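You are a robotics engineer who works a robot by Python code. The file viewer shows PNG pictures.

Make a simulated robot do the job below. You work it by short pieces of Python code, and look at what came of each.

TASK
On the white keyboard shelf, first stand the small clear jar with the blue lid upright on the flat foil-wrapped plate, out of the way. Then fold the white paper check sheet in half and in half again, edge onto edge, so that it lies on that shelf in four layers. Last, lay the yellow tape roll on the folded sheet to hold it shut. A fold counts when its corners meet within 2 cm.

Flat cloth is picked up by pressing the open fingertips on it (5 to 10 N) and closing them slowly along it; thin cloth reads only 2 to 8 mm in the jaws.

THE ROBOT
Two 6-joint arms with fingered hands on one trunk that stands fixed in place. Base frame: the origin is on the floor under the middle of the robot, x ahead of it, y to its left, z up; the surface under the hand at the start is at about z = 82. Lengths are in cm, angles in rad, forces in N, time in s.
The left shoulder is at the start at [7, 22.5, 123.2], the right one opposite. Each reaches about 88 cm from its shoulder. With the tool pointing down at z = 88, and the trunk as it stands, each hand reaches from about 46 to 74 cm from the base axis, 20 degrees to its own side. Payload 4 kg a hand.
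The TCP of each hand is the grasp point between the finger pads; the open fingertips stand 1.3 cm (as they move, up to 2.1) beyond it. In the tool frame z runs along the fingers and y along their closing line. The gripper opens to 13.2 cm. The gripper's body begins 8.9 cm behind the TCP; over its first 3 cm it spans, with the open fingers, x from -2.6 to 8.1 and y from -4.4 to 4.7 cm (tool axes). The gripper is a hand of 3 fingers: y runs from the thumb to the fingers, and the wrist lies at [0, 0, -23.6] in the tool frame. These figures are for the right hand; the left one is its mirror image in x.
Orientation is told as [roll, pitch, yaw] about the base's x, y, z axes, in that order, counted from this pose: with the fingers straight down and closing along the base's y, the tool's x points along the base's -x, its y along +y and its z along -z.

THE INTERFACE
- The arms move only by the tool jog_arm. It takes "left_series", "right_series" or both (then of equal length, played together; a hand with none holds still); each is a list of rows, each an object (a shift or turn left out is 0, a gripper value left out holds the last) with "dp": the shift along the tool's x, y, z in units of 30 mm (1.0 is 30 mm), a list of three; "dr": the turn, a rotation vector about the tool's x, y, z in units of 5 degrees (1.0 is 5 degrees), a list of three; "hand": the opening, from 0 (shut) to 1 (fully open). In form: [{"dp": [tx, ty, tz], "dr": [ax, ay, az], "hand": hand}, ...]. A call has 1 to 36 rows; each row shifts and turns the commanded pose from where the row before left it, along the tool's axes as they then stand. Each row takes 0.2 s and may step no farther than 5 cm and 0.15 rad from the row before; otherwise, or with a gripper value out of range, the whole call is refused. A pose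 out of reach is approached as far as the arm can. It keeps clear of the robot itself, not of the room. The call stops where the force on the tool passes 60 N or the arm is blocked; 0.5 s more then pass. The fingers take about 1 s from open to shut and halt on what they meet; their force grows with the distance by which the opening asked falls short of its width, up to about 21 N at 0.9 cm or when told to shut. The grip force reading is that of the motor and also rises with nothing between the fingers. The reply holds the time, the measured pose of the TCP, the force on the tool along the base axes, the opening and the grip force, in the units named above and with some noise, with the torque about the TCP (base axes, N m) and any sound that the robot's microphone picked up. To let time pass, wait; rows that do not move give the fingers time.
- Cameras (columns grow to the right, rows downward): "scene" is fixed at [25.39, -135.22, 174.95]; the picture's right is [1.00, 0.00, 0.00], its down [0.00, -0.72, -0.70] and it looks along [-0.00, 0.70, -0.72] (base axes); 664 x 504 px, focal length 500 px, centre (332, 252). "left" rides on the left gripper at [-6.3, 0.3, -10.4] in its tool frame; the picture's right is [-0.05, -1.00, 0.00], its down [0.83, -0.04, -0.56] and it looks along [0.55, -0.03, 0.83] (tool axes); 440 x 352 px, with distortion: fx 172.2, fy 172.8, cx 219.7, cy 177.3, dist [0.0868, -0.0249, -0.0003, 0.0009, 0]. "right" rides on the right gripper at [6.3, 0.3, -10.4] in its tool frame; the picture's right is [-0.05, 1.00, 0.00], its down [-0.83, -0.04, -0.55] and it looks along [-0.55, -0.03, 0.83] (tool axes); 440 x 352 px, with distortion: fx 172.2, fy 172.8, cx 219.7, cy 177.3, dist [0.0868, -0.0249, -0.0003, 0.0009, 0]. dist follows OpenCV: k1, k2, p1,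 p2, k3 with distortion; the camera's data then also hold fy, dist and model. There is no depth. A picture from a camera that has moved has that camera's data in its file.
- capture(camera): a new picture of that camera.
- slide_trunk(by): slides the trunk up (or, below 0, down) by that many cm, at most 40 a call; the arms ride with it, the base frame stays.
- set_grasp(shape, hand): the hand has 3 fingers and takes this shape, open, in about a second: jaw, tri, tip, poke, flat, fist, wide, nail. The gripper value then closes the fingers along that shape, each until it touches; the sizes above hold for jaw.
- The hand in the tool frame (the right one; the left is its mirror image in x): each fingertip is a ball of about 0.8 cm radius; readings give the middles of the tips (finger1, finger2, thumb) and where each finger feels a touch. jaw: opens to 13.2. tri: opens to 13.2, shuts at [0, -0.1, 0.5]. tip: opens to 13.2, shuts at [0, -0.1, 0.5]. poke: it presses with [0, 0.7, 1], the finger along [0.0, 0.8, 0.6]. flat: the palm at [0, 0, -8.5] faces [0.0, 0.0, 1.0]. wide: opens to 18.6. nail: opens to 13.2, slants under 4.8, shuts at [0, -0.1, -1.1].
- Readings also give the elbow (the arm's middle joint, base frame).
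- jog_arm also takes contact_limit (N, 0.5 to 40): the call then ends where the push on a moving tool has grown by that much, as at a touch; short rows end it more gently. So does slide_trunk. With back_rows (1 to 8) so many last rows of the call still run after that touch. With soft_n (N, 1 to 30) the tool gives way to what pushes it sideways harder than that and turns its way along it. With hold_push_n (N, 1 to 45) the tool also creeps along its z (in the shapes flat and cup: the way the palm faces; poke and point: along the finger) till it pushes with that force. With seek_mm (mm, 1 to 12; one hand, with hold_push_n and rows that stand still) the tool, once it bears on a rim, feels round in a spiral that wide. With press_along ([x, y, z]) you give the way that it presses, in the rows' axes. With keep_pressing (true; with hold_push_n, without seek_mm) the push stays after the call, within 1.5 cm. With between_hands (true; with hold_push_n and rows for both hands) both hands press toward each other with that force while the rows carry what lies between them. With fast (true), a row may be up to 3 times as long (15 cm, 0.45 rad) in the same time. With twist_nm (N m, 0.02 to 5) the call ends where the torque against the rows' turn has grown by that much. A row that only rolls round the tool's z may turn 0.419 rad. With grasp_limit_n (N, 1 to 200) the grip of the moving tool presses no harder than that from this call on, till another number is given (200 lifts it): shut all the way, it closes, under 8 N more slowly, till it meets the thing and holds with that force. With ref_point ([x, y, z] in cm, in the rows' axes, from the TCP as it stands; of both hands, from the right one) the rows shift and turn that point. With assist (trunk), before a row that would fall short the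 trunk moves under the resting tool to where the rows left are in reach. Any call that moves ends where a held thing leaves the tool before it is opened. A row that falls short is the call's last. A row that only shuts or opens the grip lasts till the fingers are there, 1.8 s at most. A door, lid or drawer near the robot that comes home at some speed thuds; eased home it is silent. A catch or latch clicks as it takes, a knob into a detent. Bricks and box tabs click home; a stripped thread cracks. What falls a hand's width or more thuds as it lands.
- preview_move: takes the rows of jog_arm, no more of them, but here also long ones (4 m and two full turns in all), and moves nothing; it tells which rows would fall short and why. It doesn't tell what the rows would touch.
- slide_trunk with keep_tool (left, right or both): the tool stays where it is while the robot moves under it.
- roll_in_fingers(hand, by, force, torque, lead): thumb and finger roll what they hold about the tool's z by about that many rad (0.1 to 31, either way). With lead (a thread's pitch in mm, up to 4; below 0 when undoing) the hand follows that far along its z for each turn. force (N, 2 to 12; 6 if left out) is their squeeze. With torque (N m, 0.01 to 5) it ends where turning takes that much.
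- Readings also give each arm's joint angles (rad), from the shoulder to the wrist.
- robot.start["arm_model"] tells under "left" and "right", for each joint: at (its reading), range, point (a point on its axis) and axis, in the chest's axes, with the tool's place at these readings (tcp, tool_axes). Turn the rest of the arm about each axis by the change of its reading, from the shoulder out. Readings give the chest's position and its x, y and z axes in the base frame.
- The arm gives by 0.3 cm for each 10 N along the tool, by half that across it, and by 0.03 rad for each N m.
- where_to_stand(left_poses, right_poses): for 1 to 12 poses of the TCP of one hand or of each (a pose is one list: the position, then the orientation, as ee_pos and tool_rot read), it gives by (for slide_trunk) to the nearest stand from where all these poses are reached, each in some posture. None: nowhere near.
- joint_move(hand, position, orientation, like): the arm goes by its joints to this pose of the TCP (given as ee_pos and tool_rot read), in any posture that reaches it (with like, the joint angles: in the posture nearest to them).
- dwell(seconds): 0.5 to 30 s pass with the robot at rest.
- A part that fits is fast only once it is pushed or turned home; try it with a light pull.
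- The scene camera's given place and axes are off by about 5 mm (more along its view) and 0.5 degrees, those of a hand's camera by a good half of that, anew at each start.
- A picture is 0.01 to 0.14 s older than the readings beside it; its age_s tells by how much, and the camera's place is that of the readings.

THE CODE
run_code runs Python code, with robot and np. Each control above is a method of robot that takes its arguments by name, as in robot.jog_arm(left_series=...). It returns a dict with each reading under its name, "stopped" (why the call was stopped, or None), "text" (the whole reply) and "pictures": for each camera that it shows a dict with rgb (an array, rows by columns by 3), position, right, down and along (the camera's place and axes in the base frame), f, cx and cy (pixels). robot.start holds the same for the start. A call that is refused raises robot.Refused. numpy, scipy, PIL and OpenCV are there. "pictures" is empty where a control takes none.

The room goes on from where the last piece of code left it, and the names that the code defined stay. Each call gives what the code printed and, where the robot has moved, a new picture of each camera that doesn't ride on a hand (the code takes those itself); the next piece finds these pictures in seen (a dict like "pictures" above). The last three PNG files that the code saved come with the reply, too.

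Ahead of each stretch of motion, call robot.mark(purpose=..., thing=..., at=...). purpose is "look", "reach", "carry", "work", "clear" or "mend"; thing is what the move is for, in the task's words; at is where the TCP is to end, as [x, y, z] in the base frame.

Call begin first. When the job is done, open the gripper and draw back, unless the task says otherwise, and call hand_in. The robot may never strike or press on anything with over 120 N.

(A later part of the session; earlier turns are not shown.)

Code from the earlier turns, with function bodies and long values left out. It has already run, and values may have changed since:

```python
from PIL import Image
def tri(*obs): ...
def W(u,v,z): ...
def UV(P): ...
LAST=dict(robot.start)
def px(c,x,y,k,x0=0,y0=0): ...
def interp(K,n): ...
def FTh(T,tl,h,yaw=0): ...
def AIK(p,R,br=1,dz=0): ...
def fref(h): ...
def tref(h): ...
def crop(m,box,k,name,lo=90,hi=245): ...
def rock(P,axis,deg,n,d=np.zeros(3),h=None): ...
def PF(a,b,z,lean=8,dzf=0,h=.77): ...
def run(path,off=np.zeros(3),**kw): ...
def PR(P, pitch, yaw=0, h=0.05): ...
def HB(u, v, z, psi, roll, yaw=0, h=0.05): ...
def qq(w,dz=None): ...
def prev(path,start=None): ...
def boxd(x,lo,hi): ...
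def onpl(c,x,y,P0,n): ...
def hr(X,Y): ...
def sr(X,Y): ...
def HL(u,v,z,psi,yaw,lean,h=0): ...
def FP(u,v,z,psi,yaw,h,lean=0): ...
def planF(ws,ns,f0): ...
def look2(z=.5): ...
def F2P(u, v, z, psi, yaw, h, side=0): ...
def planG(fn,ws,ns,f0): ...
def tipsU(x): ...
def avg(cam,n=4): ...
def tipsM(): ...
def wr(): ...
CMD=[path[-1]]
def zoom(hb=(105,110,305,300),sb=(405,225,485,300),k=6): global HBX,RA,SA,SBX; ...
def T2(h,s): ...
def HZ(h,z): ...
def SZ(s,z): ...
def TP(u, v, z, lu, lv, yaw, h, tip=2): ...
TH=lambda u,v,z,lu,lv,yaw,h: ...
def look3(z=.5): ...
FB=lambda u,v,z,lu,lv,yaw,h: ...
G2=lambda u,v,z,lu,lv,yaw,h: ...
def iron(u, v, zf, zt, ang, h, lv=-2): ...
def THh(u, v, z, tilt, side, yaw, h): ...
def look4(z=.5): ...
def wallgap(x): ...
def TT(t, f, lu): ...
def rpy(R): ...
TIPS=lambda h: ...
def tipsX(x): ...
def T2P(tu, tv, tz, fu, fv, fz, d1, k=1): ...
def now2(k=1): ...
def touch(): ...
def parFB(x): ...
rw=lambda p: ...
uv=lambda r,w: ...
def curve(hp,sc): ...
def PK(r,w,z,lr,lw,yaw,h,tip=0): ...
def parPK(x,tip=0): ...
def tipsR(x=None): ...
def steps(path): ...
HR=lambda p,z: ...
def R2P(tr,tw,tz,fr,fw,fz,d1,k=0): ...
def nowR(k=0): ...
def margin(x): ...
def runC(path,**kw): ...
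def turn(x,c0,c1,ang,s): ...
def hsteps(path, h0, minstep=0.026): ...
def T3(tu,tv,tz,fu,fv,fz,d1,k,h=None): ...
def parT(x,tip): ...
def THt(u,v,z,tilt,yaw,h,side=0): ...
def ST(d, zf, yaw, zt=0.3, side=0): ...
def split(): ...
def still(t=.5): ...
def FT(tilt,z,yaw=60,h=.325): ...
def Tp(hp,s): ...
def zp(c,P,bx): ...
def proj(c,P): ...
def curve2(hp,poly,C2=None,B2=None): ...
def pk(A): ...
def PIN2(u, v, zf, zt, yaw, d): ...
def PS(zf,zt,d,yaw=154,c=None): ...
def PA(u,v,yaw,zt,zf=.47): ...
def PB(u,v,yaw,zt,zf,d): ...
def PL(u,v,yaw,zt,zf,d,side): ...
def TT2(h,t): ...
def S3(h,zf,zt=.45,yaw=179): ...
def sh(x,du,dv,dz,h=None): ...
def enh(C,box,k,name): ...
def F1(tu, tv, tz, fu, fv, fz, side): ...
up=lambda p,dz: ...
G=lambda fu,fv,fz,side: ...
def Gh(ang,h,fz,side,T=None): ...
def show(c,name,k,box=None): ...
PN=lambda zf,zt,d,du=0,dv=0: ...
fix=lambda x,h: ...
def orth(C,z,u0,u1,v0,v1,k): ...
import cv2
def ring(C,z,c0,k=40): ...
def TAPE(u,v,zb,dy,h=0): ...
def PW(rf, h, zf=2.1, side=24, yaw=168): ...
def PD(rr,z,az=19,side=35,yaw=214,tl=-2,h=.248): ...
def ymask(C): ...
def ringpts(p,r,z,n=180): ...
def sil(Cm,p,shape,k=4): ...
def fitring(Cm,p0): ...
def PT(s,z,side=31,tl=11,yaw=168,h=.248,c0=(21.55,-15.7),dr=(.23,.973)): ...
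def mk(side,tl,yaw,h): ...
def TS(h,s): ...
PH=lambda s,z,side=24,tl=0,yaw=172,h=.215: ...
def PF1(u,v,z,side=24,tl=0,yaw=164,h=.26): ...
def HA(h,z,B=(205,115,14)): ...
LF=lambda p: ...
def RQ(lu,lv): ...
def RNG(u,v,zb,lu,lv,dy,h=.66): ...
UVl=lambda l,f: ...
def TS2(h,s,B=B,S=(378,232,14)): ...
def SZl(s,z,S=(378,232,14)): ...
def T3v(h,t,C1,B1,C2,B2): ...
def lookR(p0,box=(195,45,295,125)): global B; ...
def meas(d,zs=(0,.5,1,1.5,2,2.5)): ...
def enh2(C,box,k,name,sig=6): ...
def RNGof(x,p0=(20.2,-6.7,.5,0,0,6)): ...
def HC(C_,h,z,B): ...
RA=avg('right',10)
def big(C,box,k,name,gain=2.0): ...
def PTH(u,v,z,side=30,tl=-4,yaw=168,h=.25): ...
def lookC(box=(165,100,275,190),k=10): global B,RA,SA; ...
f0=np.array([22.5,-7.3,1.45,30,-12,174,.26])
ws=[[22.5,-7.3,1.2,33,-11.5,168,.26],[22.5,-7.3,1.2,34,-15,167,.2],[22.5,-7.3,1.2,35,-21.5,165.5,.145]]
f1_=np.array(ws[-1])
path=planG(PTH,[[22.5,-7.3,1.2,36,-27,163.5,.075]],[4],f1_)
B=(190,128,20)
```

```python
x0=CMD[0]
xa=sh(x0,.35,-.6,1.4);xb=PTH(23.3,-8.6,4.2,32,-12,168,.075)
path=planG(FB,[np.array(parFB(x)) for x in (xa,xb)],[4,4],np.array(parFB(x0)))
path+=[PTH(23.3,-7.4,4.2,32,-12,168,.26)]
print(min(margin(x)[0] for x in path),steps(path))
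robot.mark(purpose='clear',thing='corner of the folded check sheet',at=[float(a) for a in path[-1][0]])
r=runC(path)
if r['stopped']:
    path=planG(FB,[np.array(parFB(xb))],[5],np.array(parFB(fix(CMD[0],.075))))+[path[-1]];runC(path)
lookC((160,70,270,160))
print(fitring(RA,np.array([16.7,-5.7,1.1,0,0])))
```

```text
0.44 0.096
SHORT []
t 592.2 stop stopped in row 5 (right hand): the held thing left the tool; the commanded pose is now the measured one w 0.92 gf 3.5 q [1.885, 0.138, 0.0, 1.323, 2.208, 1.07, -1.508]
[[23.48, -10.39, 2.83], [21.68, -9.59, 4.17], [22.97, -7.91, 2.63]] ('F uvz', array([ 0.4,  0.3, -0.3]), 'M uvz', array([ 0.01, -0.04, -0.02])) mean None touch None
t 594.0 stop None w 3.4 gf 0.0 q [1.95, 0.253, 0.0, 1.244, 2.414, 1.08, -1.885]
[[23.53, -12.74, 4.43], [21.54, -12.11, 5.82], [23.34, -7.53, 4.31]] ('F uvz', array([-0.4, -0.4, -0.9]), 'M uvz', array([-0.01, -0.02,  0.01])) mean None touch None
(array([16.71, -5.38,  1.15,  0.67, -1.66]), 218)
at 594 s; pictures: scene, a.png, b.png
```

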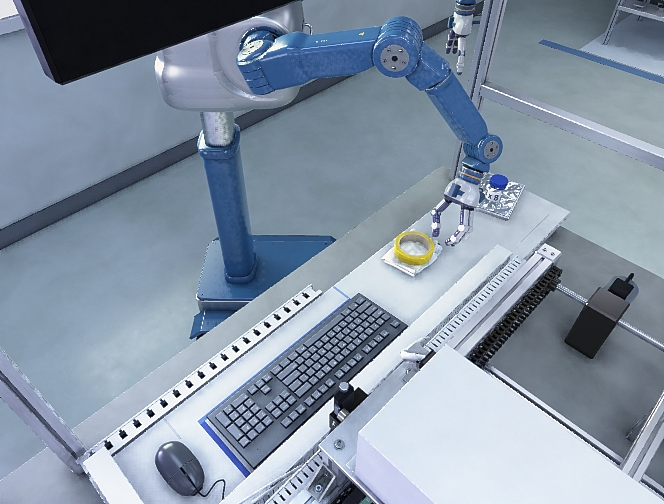

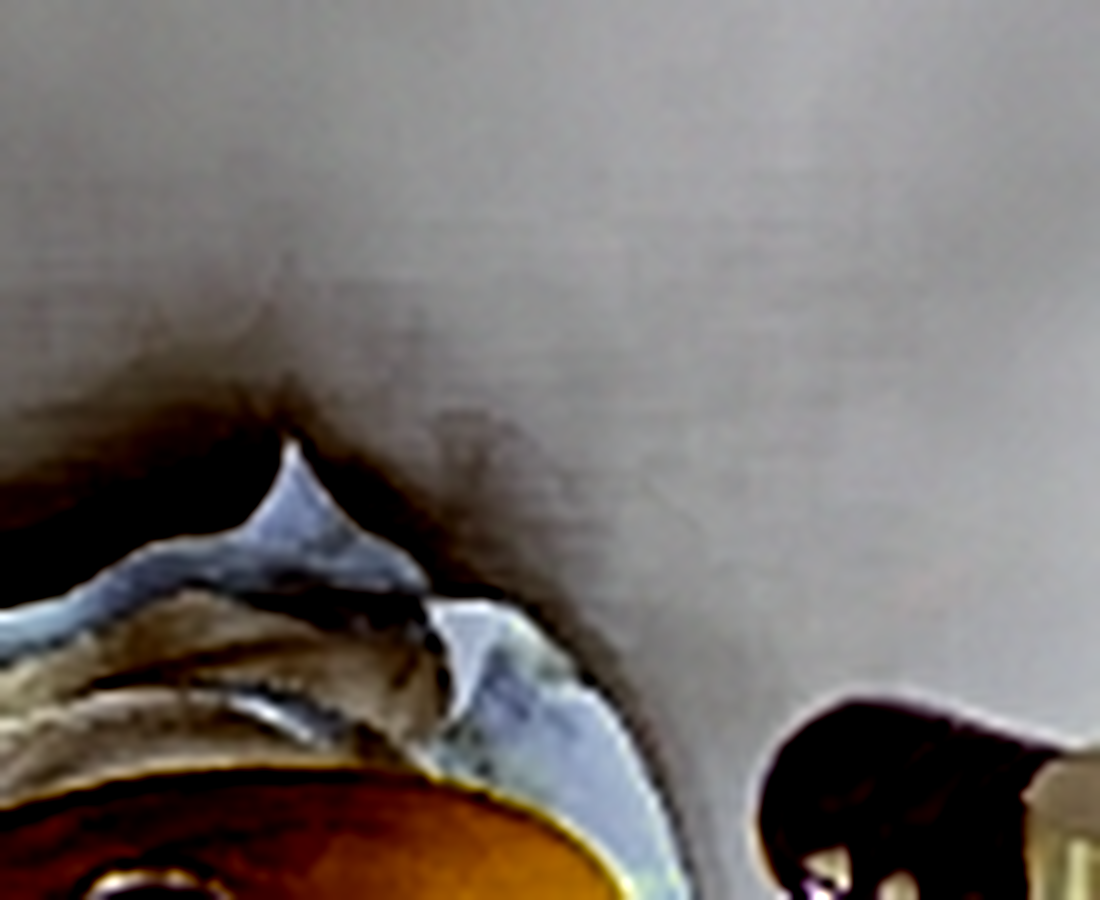

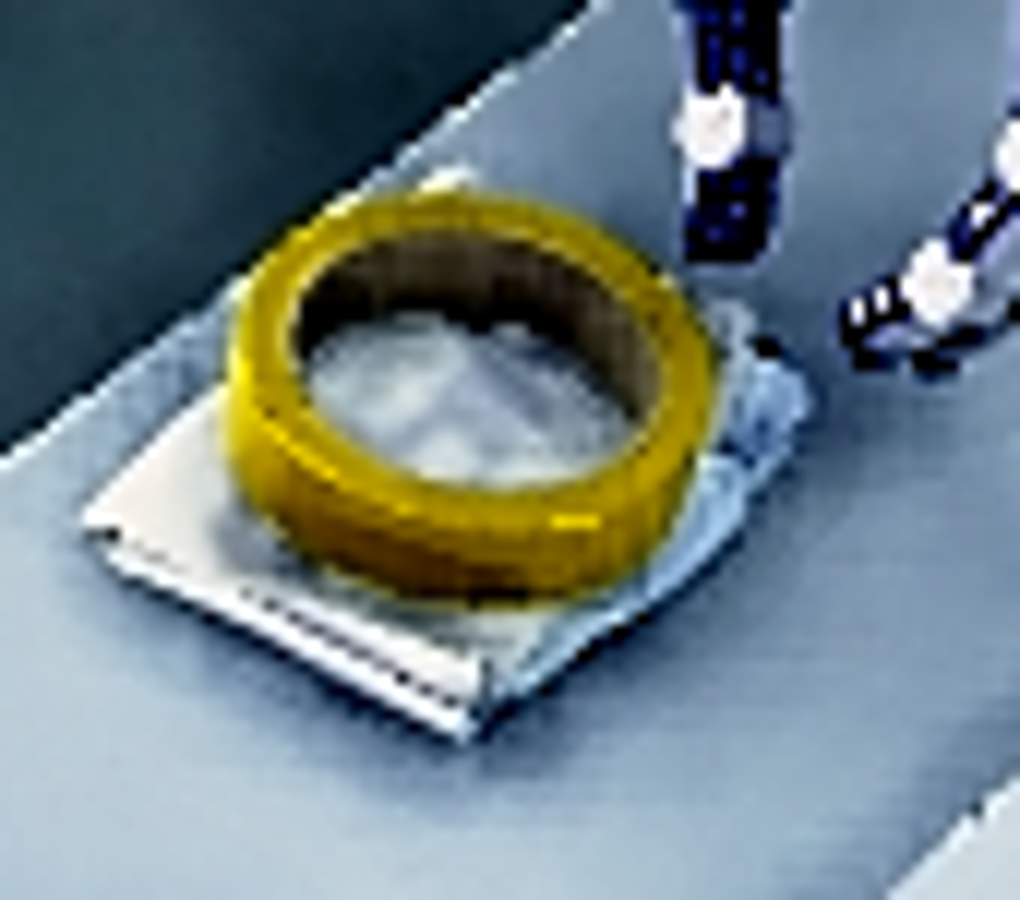

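```python
RA4=avg('right',10);B4=big(RA4,(162,106,226,152),18,'a.png',1.8)
xt=FB(20.6,-7.6,5.6,6,3,160,.26)
path=planG(FB,[np.array(parFB(sh(xt,1.6,-1.2,.3))),np.array(parFB(xt))],[4,3],np.array(parFB(CMD[0])))
path=planG(FB,[np.array(parFB(xt))],[7],np.array(parFB(CMD[0])))
print([tipsX(x)[:,2].min().round(1) for x in path])
robot.mark(purpose='look',thing='corners of the folded check sheet',at=[float(a) for a in xt[0]])
runC(path+[path[-1]])
RA5=avg('right',10);SA=avg('scene',6)
q=np.ravel(proj(RA5,W(23.4,-9.4,83.7)));print(q)
B5=big(RA5,(int(q[0])-32,int(q[1])-28,int(q[0])+32,int(q[1])+28),17,'b.png',1.8)
```

```text
[np.float64(4.3), np.float64(4.4), np.float64(4.5), np.float64(4.6), np.float64(4.7), np.float64(4.8), np.float64(5.0)]
t 595.8 stop None w 3.43 gf 0.1 q [2.295, 0.658, 0.0, 1.672, 2.241, 0.684, -1.775]
[[20.68, -10.42, 5.18], [18.36, -9.51, 5.48], [21.19, -5.22, 5.12]] ('F uvz', array([-0.6,  0.2, -0.2]), 'M uvz', array([ 0.01, -0.02,  0.03])) mean None touch None
[215.25 106.02]
at 596 s; pictures: scene, a.png, b.png
```

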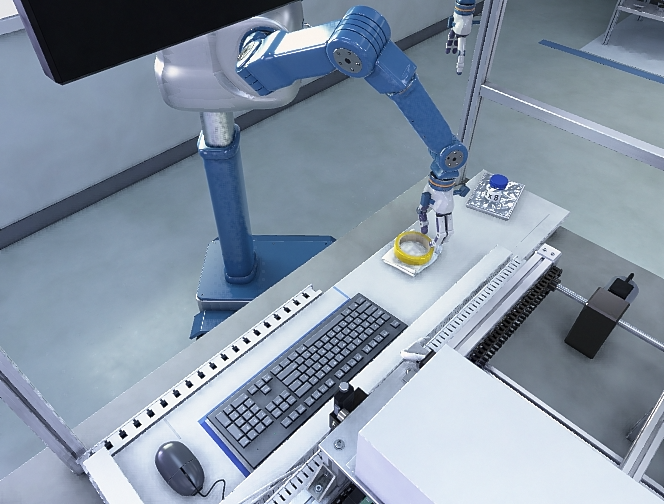

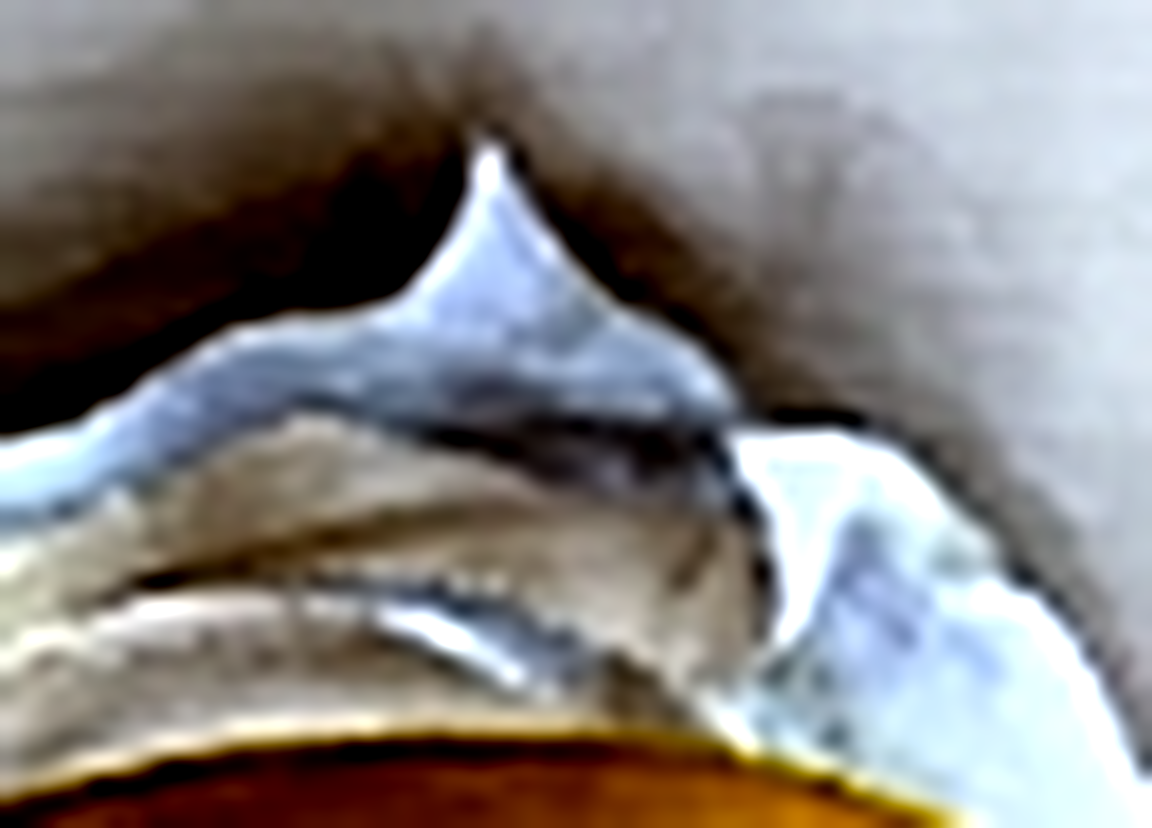

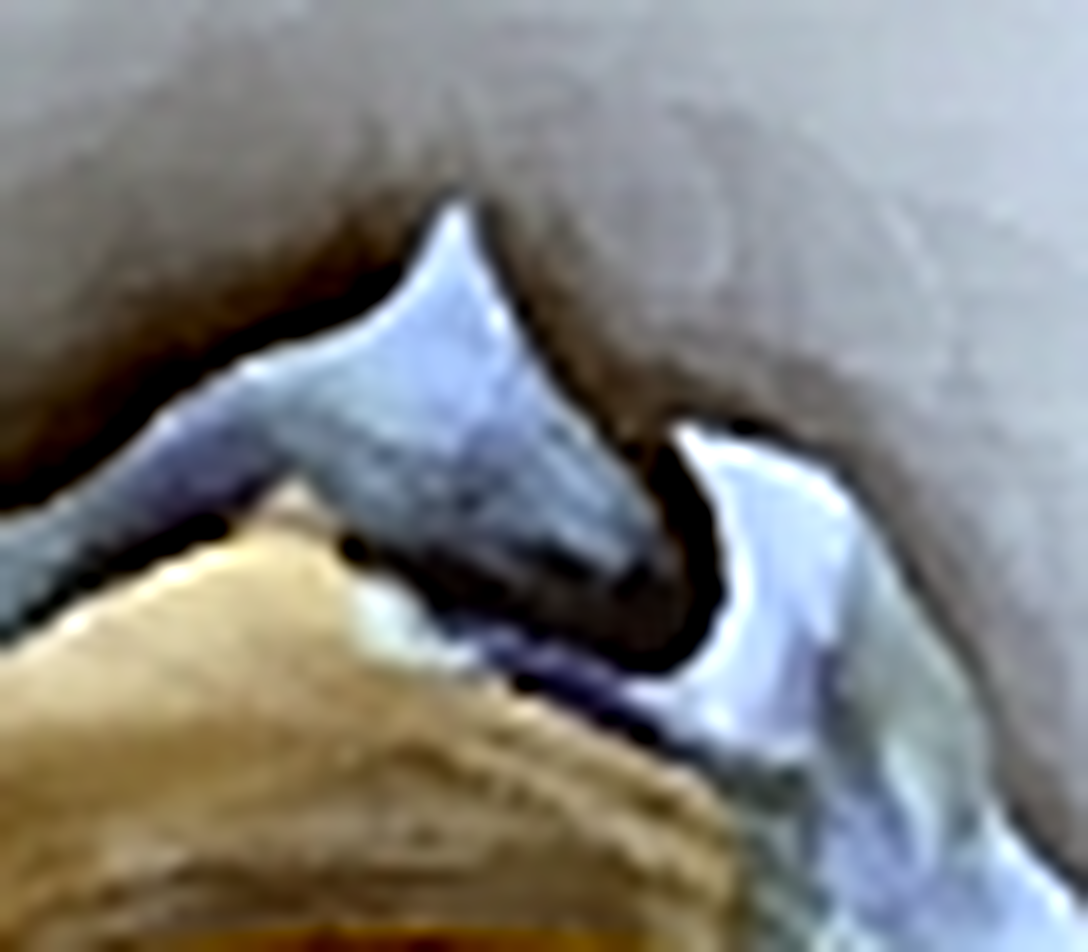

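```python
def gaps(d,C1,B1,C2,B2):
    P={}
    for n,(h,t) in d.items():
        p,e=T3v(h,t,C1,B1,C2,B2);P[n]=np.array(p);print(n,p,e)
    ks=list(P)
    for i,a in enumerate(ks):
        for b in ks[i+1:]: print(a,b,'3D %.2f  2D %.2f'%(np.linalg.norm(P[a]-P[b]),np.linalg.norm((P[a]-P[b])[:2])))
    return P
P5=gaps(dict(A=((486,138),(458,198)),Ap=((305,415),(295,483)),Dp=((728,432),(672,425)),Da=((290,592),(300,535)),Dk=((530,695),(385,660))),RA4,B4,RA5,B5)
```

```text
A [24.45, -9.4, 0.57] 0.03
Ap [23.77, -8.2, 1.04] 0.02
Dp [23.41, -9.96, 1.53] 0.02
Da [23.84, -8.15, 2.0] 0.14
Dk [23.26, -8.62, 2.41] 0.18
A Ap 3D 1.46  2D 1.38
A Dp 3D 1.52  2D 1.18
A Da 3D 1.99  2D 1.39
A Dk 3D 2.33  2D 1.42
Ap Dp 3D 1.86  2D 1.80
Ap Da 3D 0.96  2D 0.09
Ap Dk 3D 1.52  2D 0.66
Dp Da 3D 1.92  2D 1.86
Dp Dk 3D 1.61  2D 1.35
Da Dk 3D 0.85  2D 0.75
at 596 s; pictures: none, as the robot has not moved
```

```python
def curve3(hp,poly,C1,B1,C2,B2):
    poly=np.array(poly,float);S=np.vstack([np.linspace(poly[i],poly[i+1],20) for i in range(len(poly)-1)]);out=[]
    for h in hp:
        c=[tri(px(C1,h[0],h[1],B1[2],B1[0],B1[1]),px(C2,s[0],s[1],B2[2],B2[0],B2[1])) for s in S]
        P,e=min(c,key=lambda x:x[1][0]);out.append(np.r_[UV(P)-[0,0,82.15],e[0]].round(2))
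    return np.array(out)
print(curve3([(450,230),(400,303),(250,325),(150,385),(60,437)],[(458,198),(405,280),(360,320),(240,368),(150,425),(60,495),(0,520)],RA4,B4,RA5,B5))
print(curve3([(560,250),(620,312),(700,358),(738,405)],[(458,198),(510,310),(560,395),(640,485),(670,550)],RA4,B4,RA5,B5))
print(curve3([(385,612),(440,640),(500,678),(535,697)],[(300,535),(350,580),(362,645),(420,665),(470,680),(560,715)],RA4,B4,RA5,B5))
crop(RA5['m'],(100,60,330,290),4,'a.png',70,255);crop(SA['m'],(375,215,460,290),12,'b.png',120,255)
crop(RA4['m'],(60,100,260,230),5,'c.png',70,255)
```

```text
[[24.32 -9.11  0.84  0.  ]
 [24.29 -8.83  1.1   0.  ]
 [24.3  -8.18  0.98  0.  ]
 [24.28 -7.71  1.1   0.  ]
 [24.2  -7.24  1.14  0.  ]]
[[23.91 -9.48  0.74  0.  ]
 [23.37 -9.58  0.67  0.  ]
 [22.61 -9.75  0.38  0.02]
 [22.68 -9.83  0.77  0.08]]
[[23.72 -8.36  2.13  0.  ]
 [23.12 -8.41  1.89  0.  ]
 [23.02 -8.63  2.11  0.  ]
 [22.97 -8.75  2.22  0.  ]]
at 596 s; pictures: a.png, b.png, c.png
```

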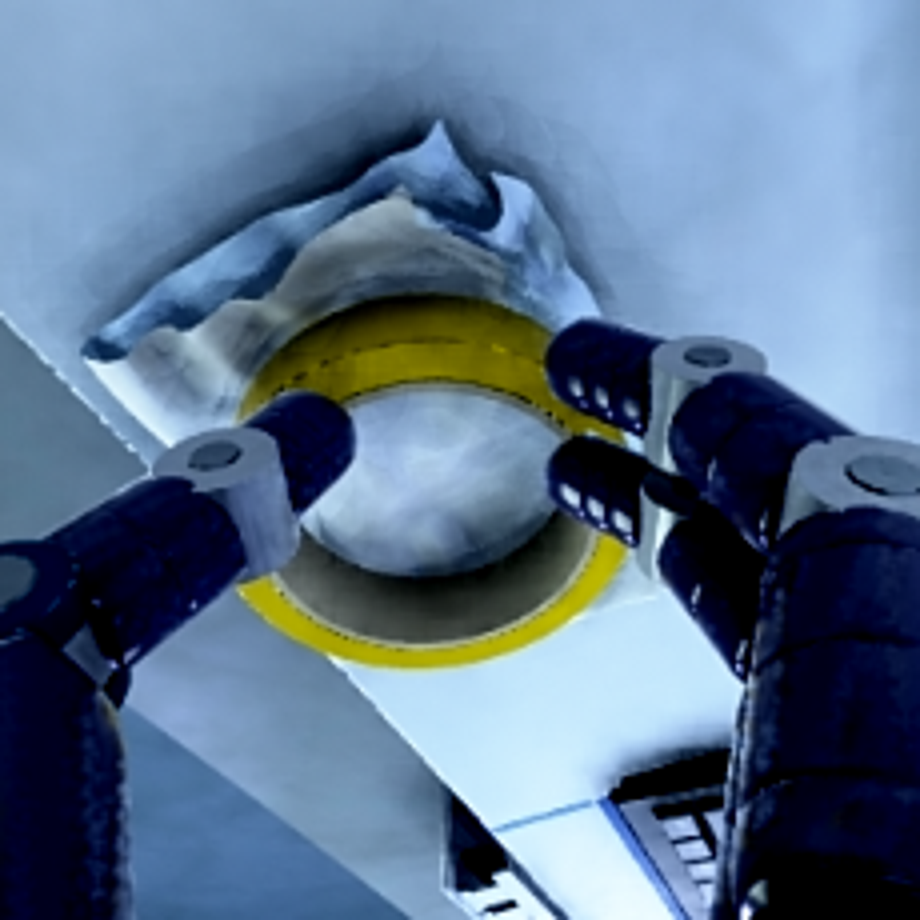

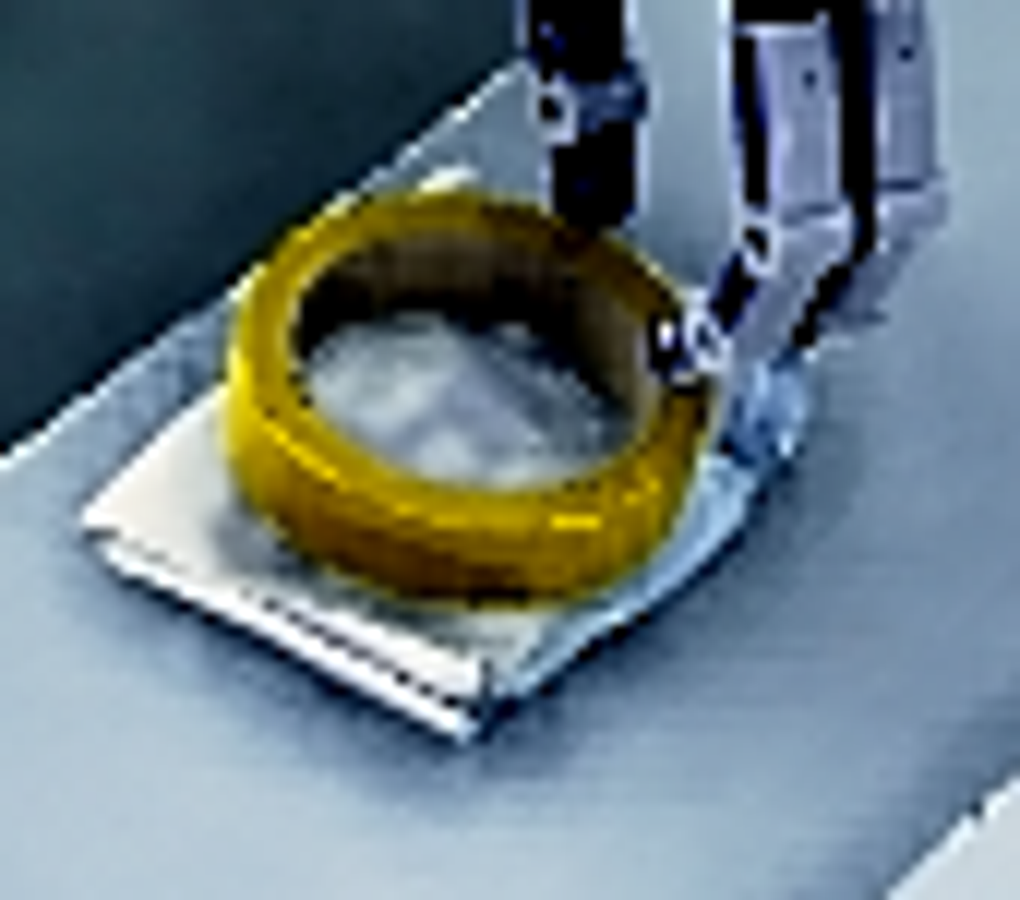

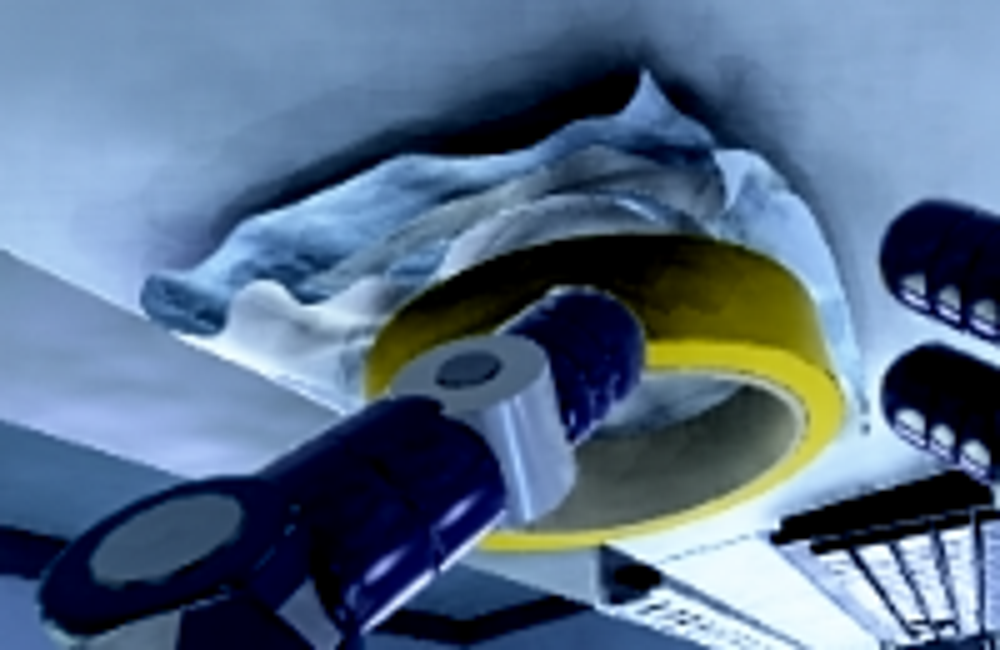

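```python
import inspect
RA=avg('right',8);SA=avg('scene',6)
Image.fromarray(cv2.resize(RA['m'].astype(np.uint8),None,fx=2.5,fy=2.5,interpolation=cv2.INTER_LANCZOS4)).save('c.png')
crop(SA['m'],(340,190,520,310),6,'b.png',60,255)
print(B4,B5)
big(RA,(B5[0],B5[1],B5[0]+110,B5[1]+90),B5[2],'a.png',1.5)
print(tipsM())
```

```text
(162, 106, 18) (183, 78, 17)
[[20.68, -10.42, 5.18], [18.36, -9.51, 5.48], [21.19, -5.22, 5.12]]
at 596 s; pictures: c.png, b.png, a.png
```

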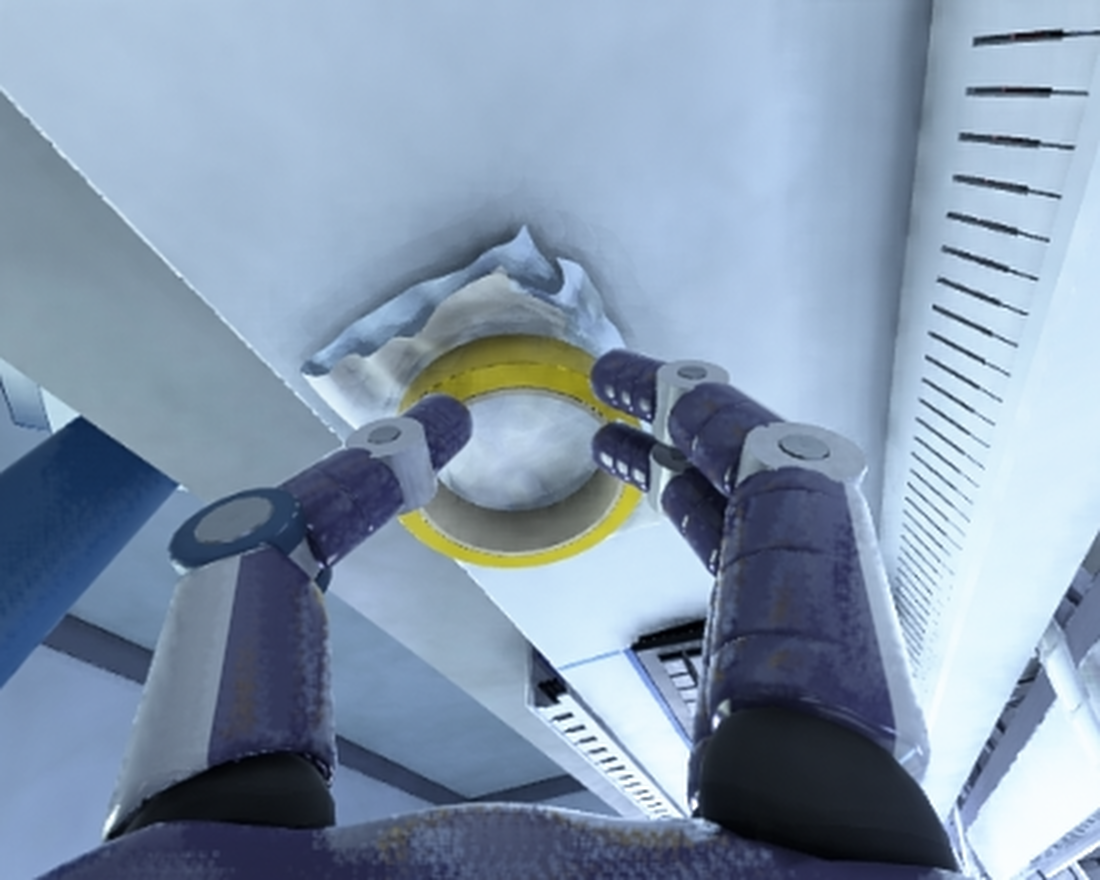

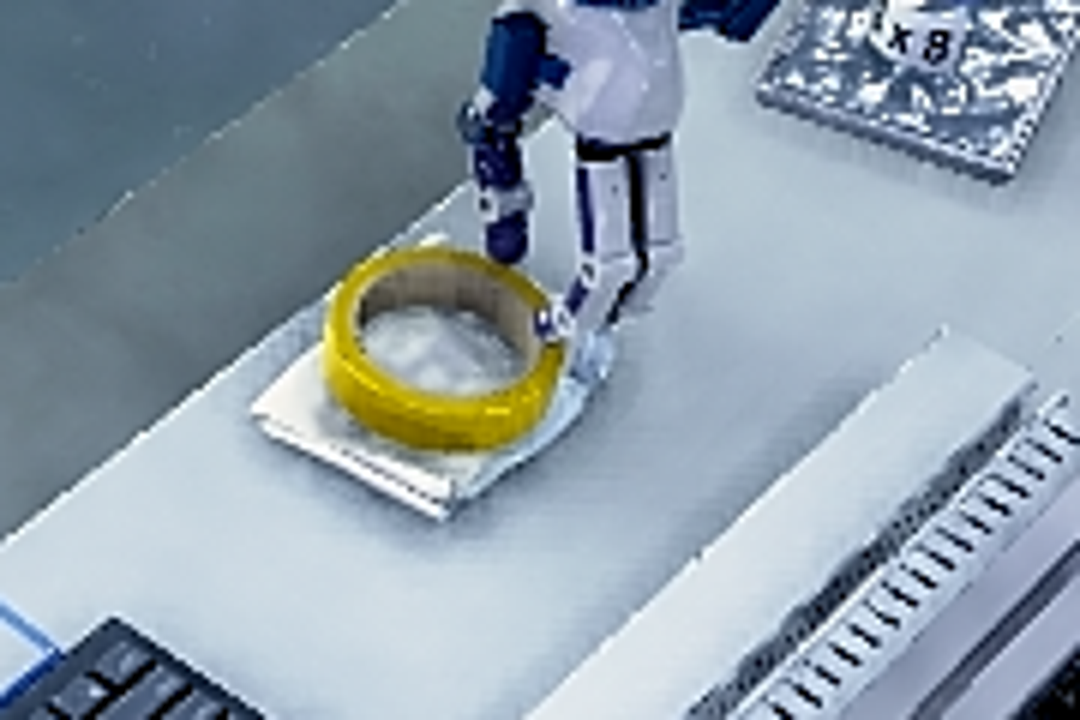

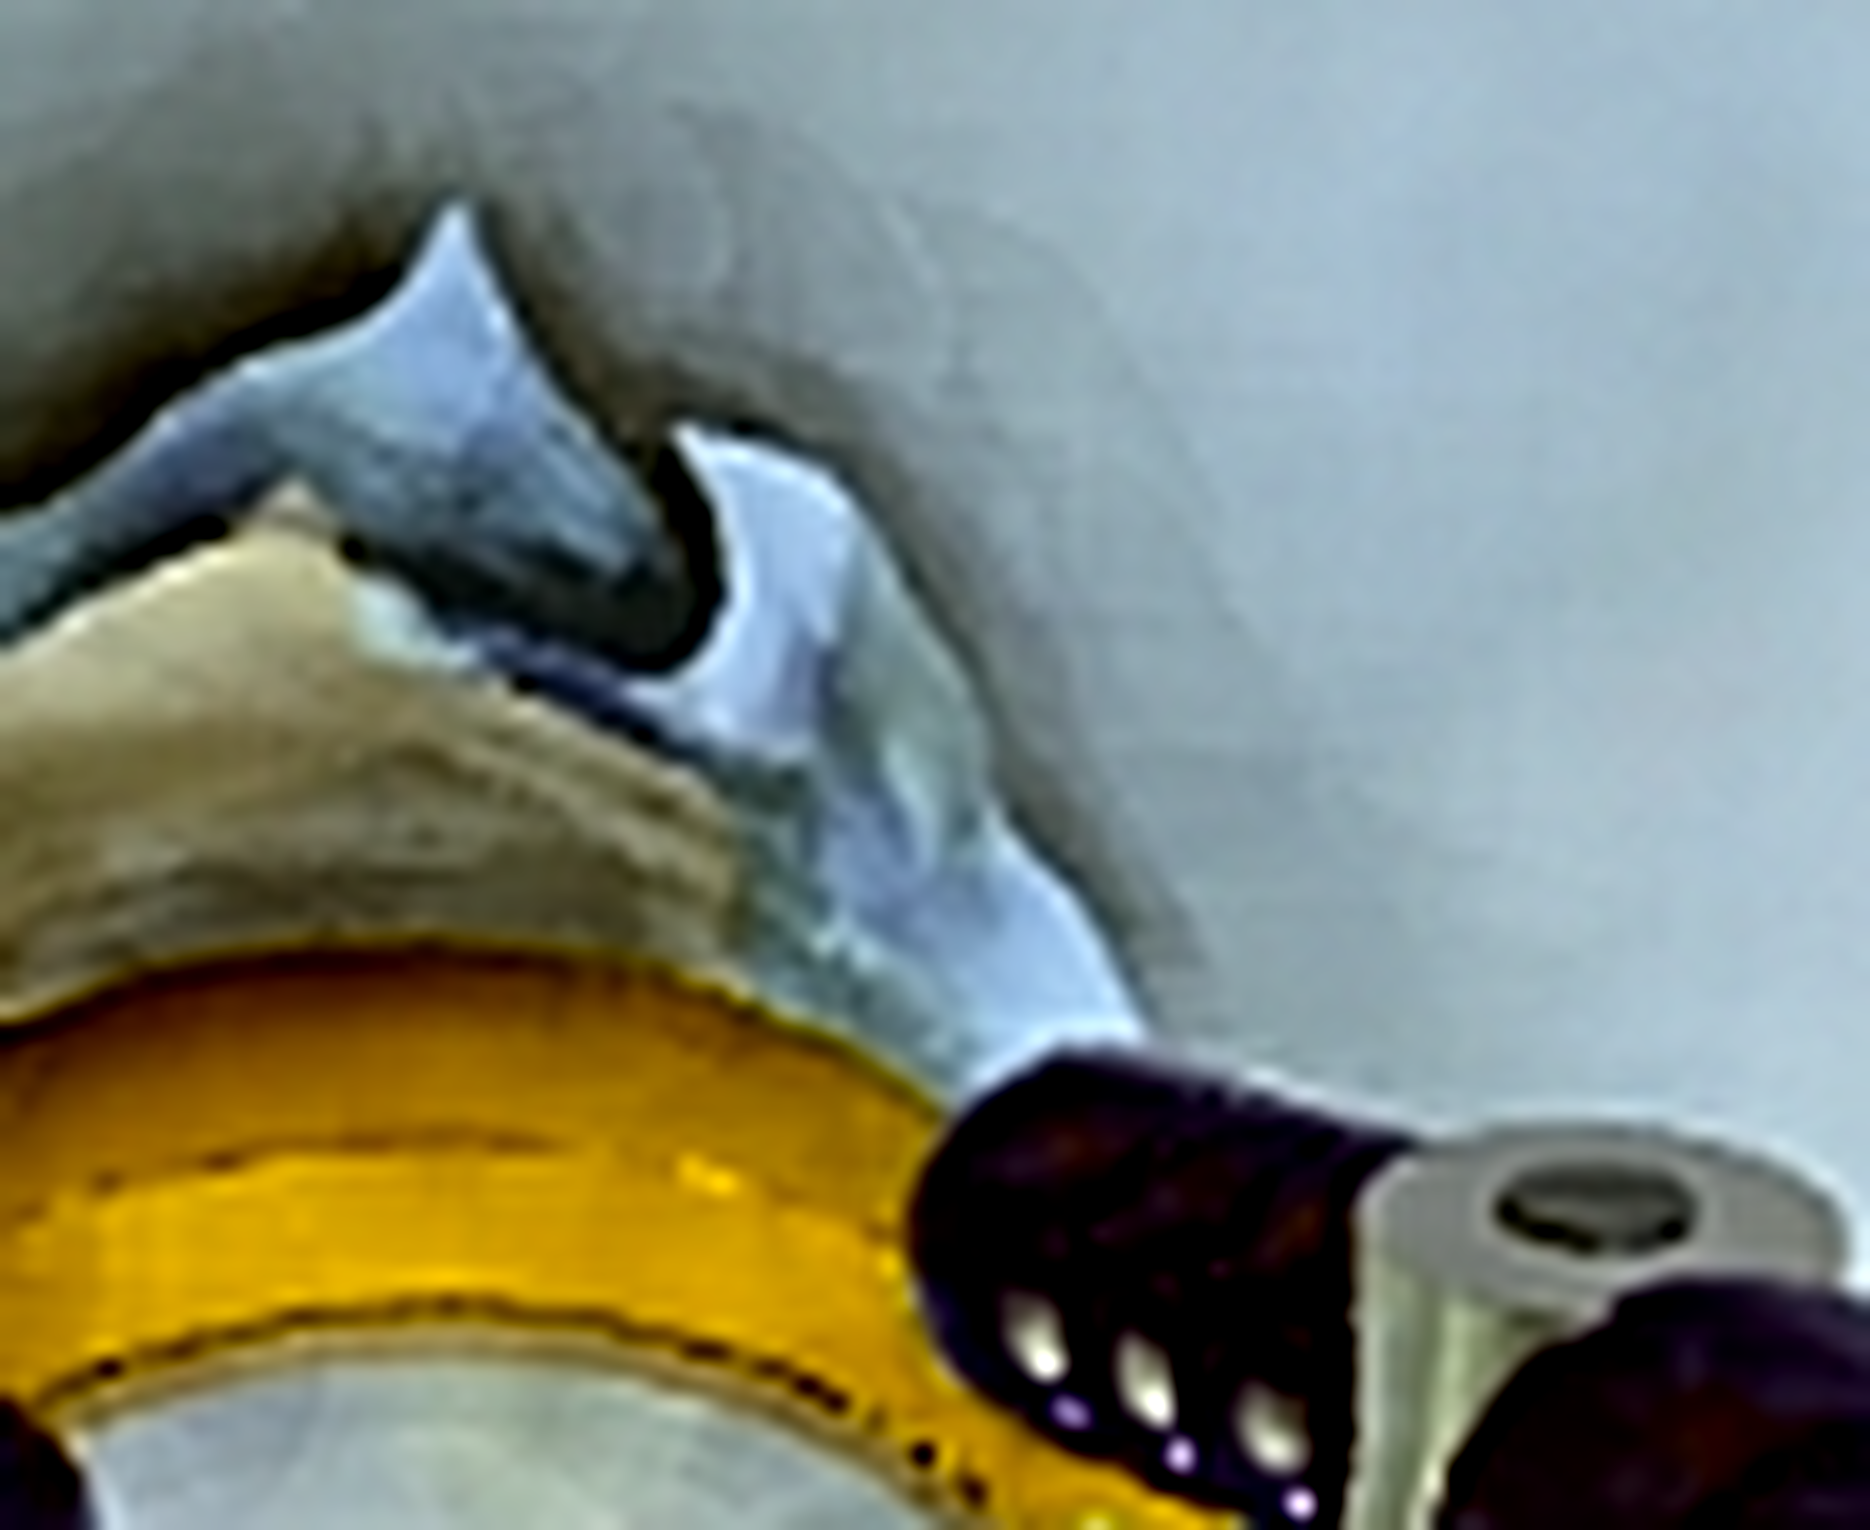

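```python
big(RA4,(B4[0],B4[1],B4[0]+90,B4[1]+70),B4[2],'a.png',1.5)
big(RA5,(B5[0],B5[1],B5[0]+70,B5[1]+60),B5[2],'b.png',2.2)
Image.fromarray(cv2.resize(RA4['m'].astype(np.uint8),None,fx=2.5,fy=2.5,interpolation=cv2.INTER_LANCZOS4)).save('c.png')
print(UV(np.array(RA4['position']))-[0,0,82.15],UV(np.array(RA5['position']))-[0,0,82.15])
```

```text
[ 34.29 -11.52  10.69] [ 27.51 -10.32  15.85]
at 596 s; pictures: a.png, b.png, c.png
```

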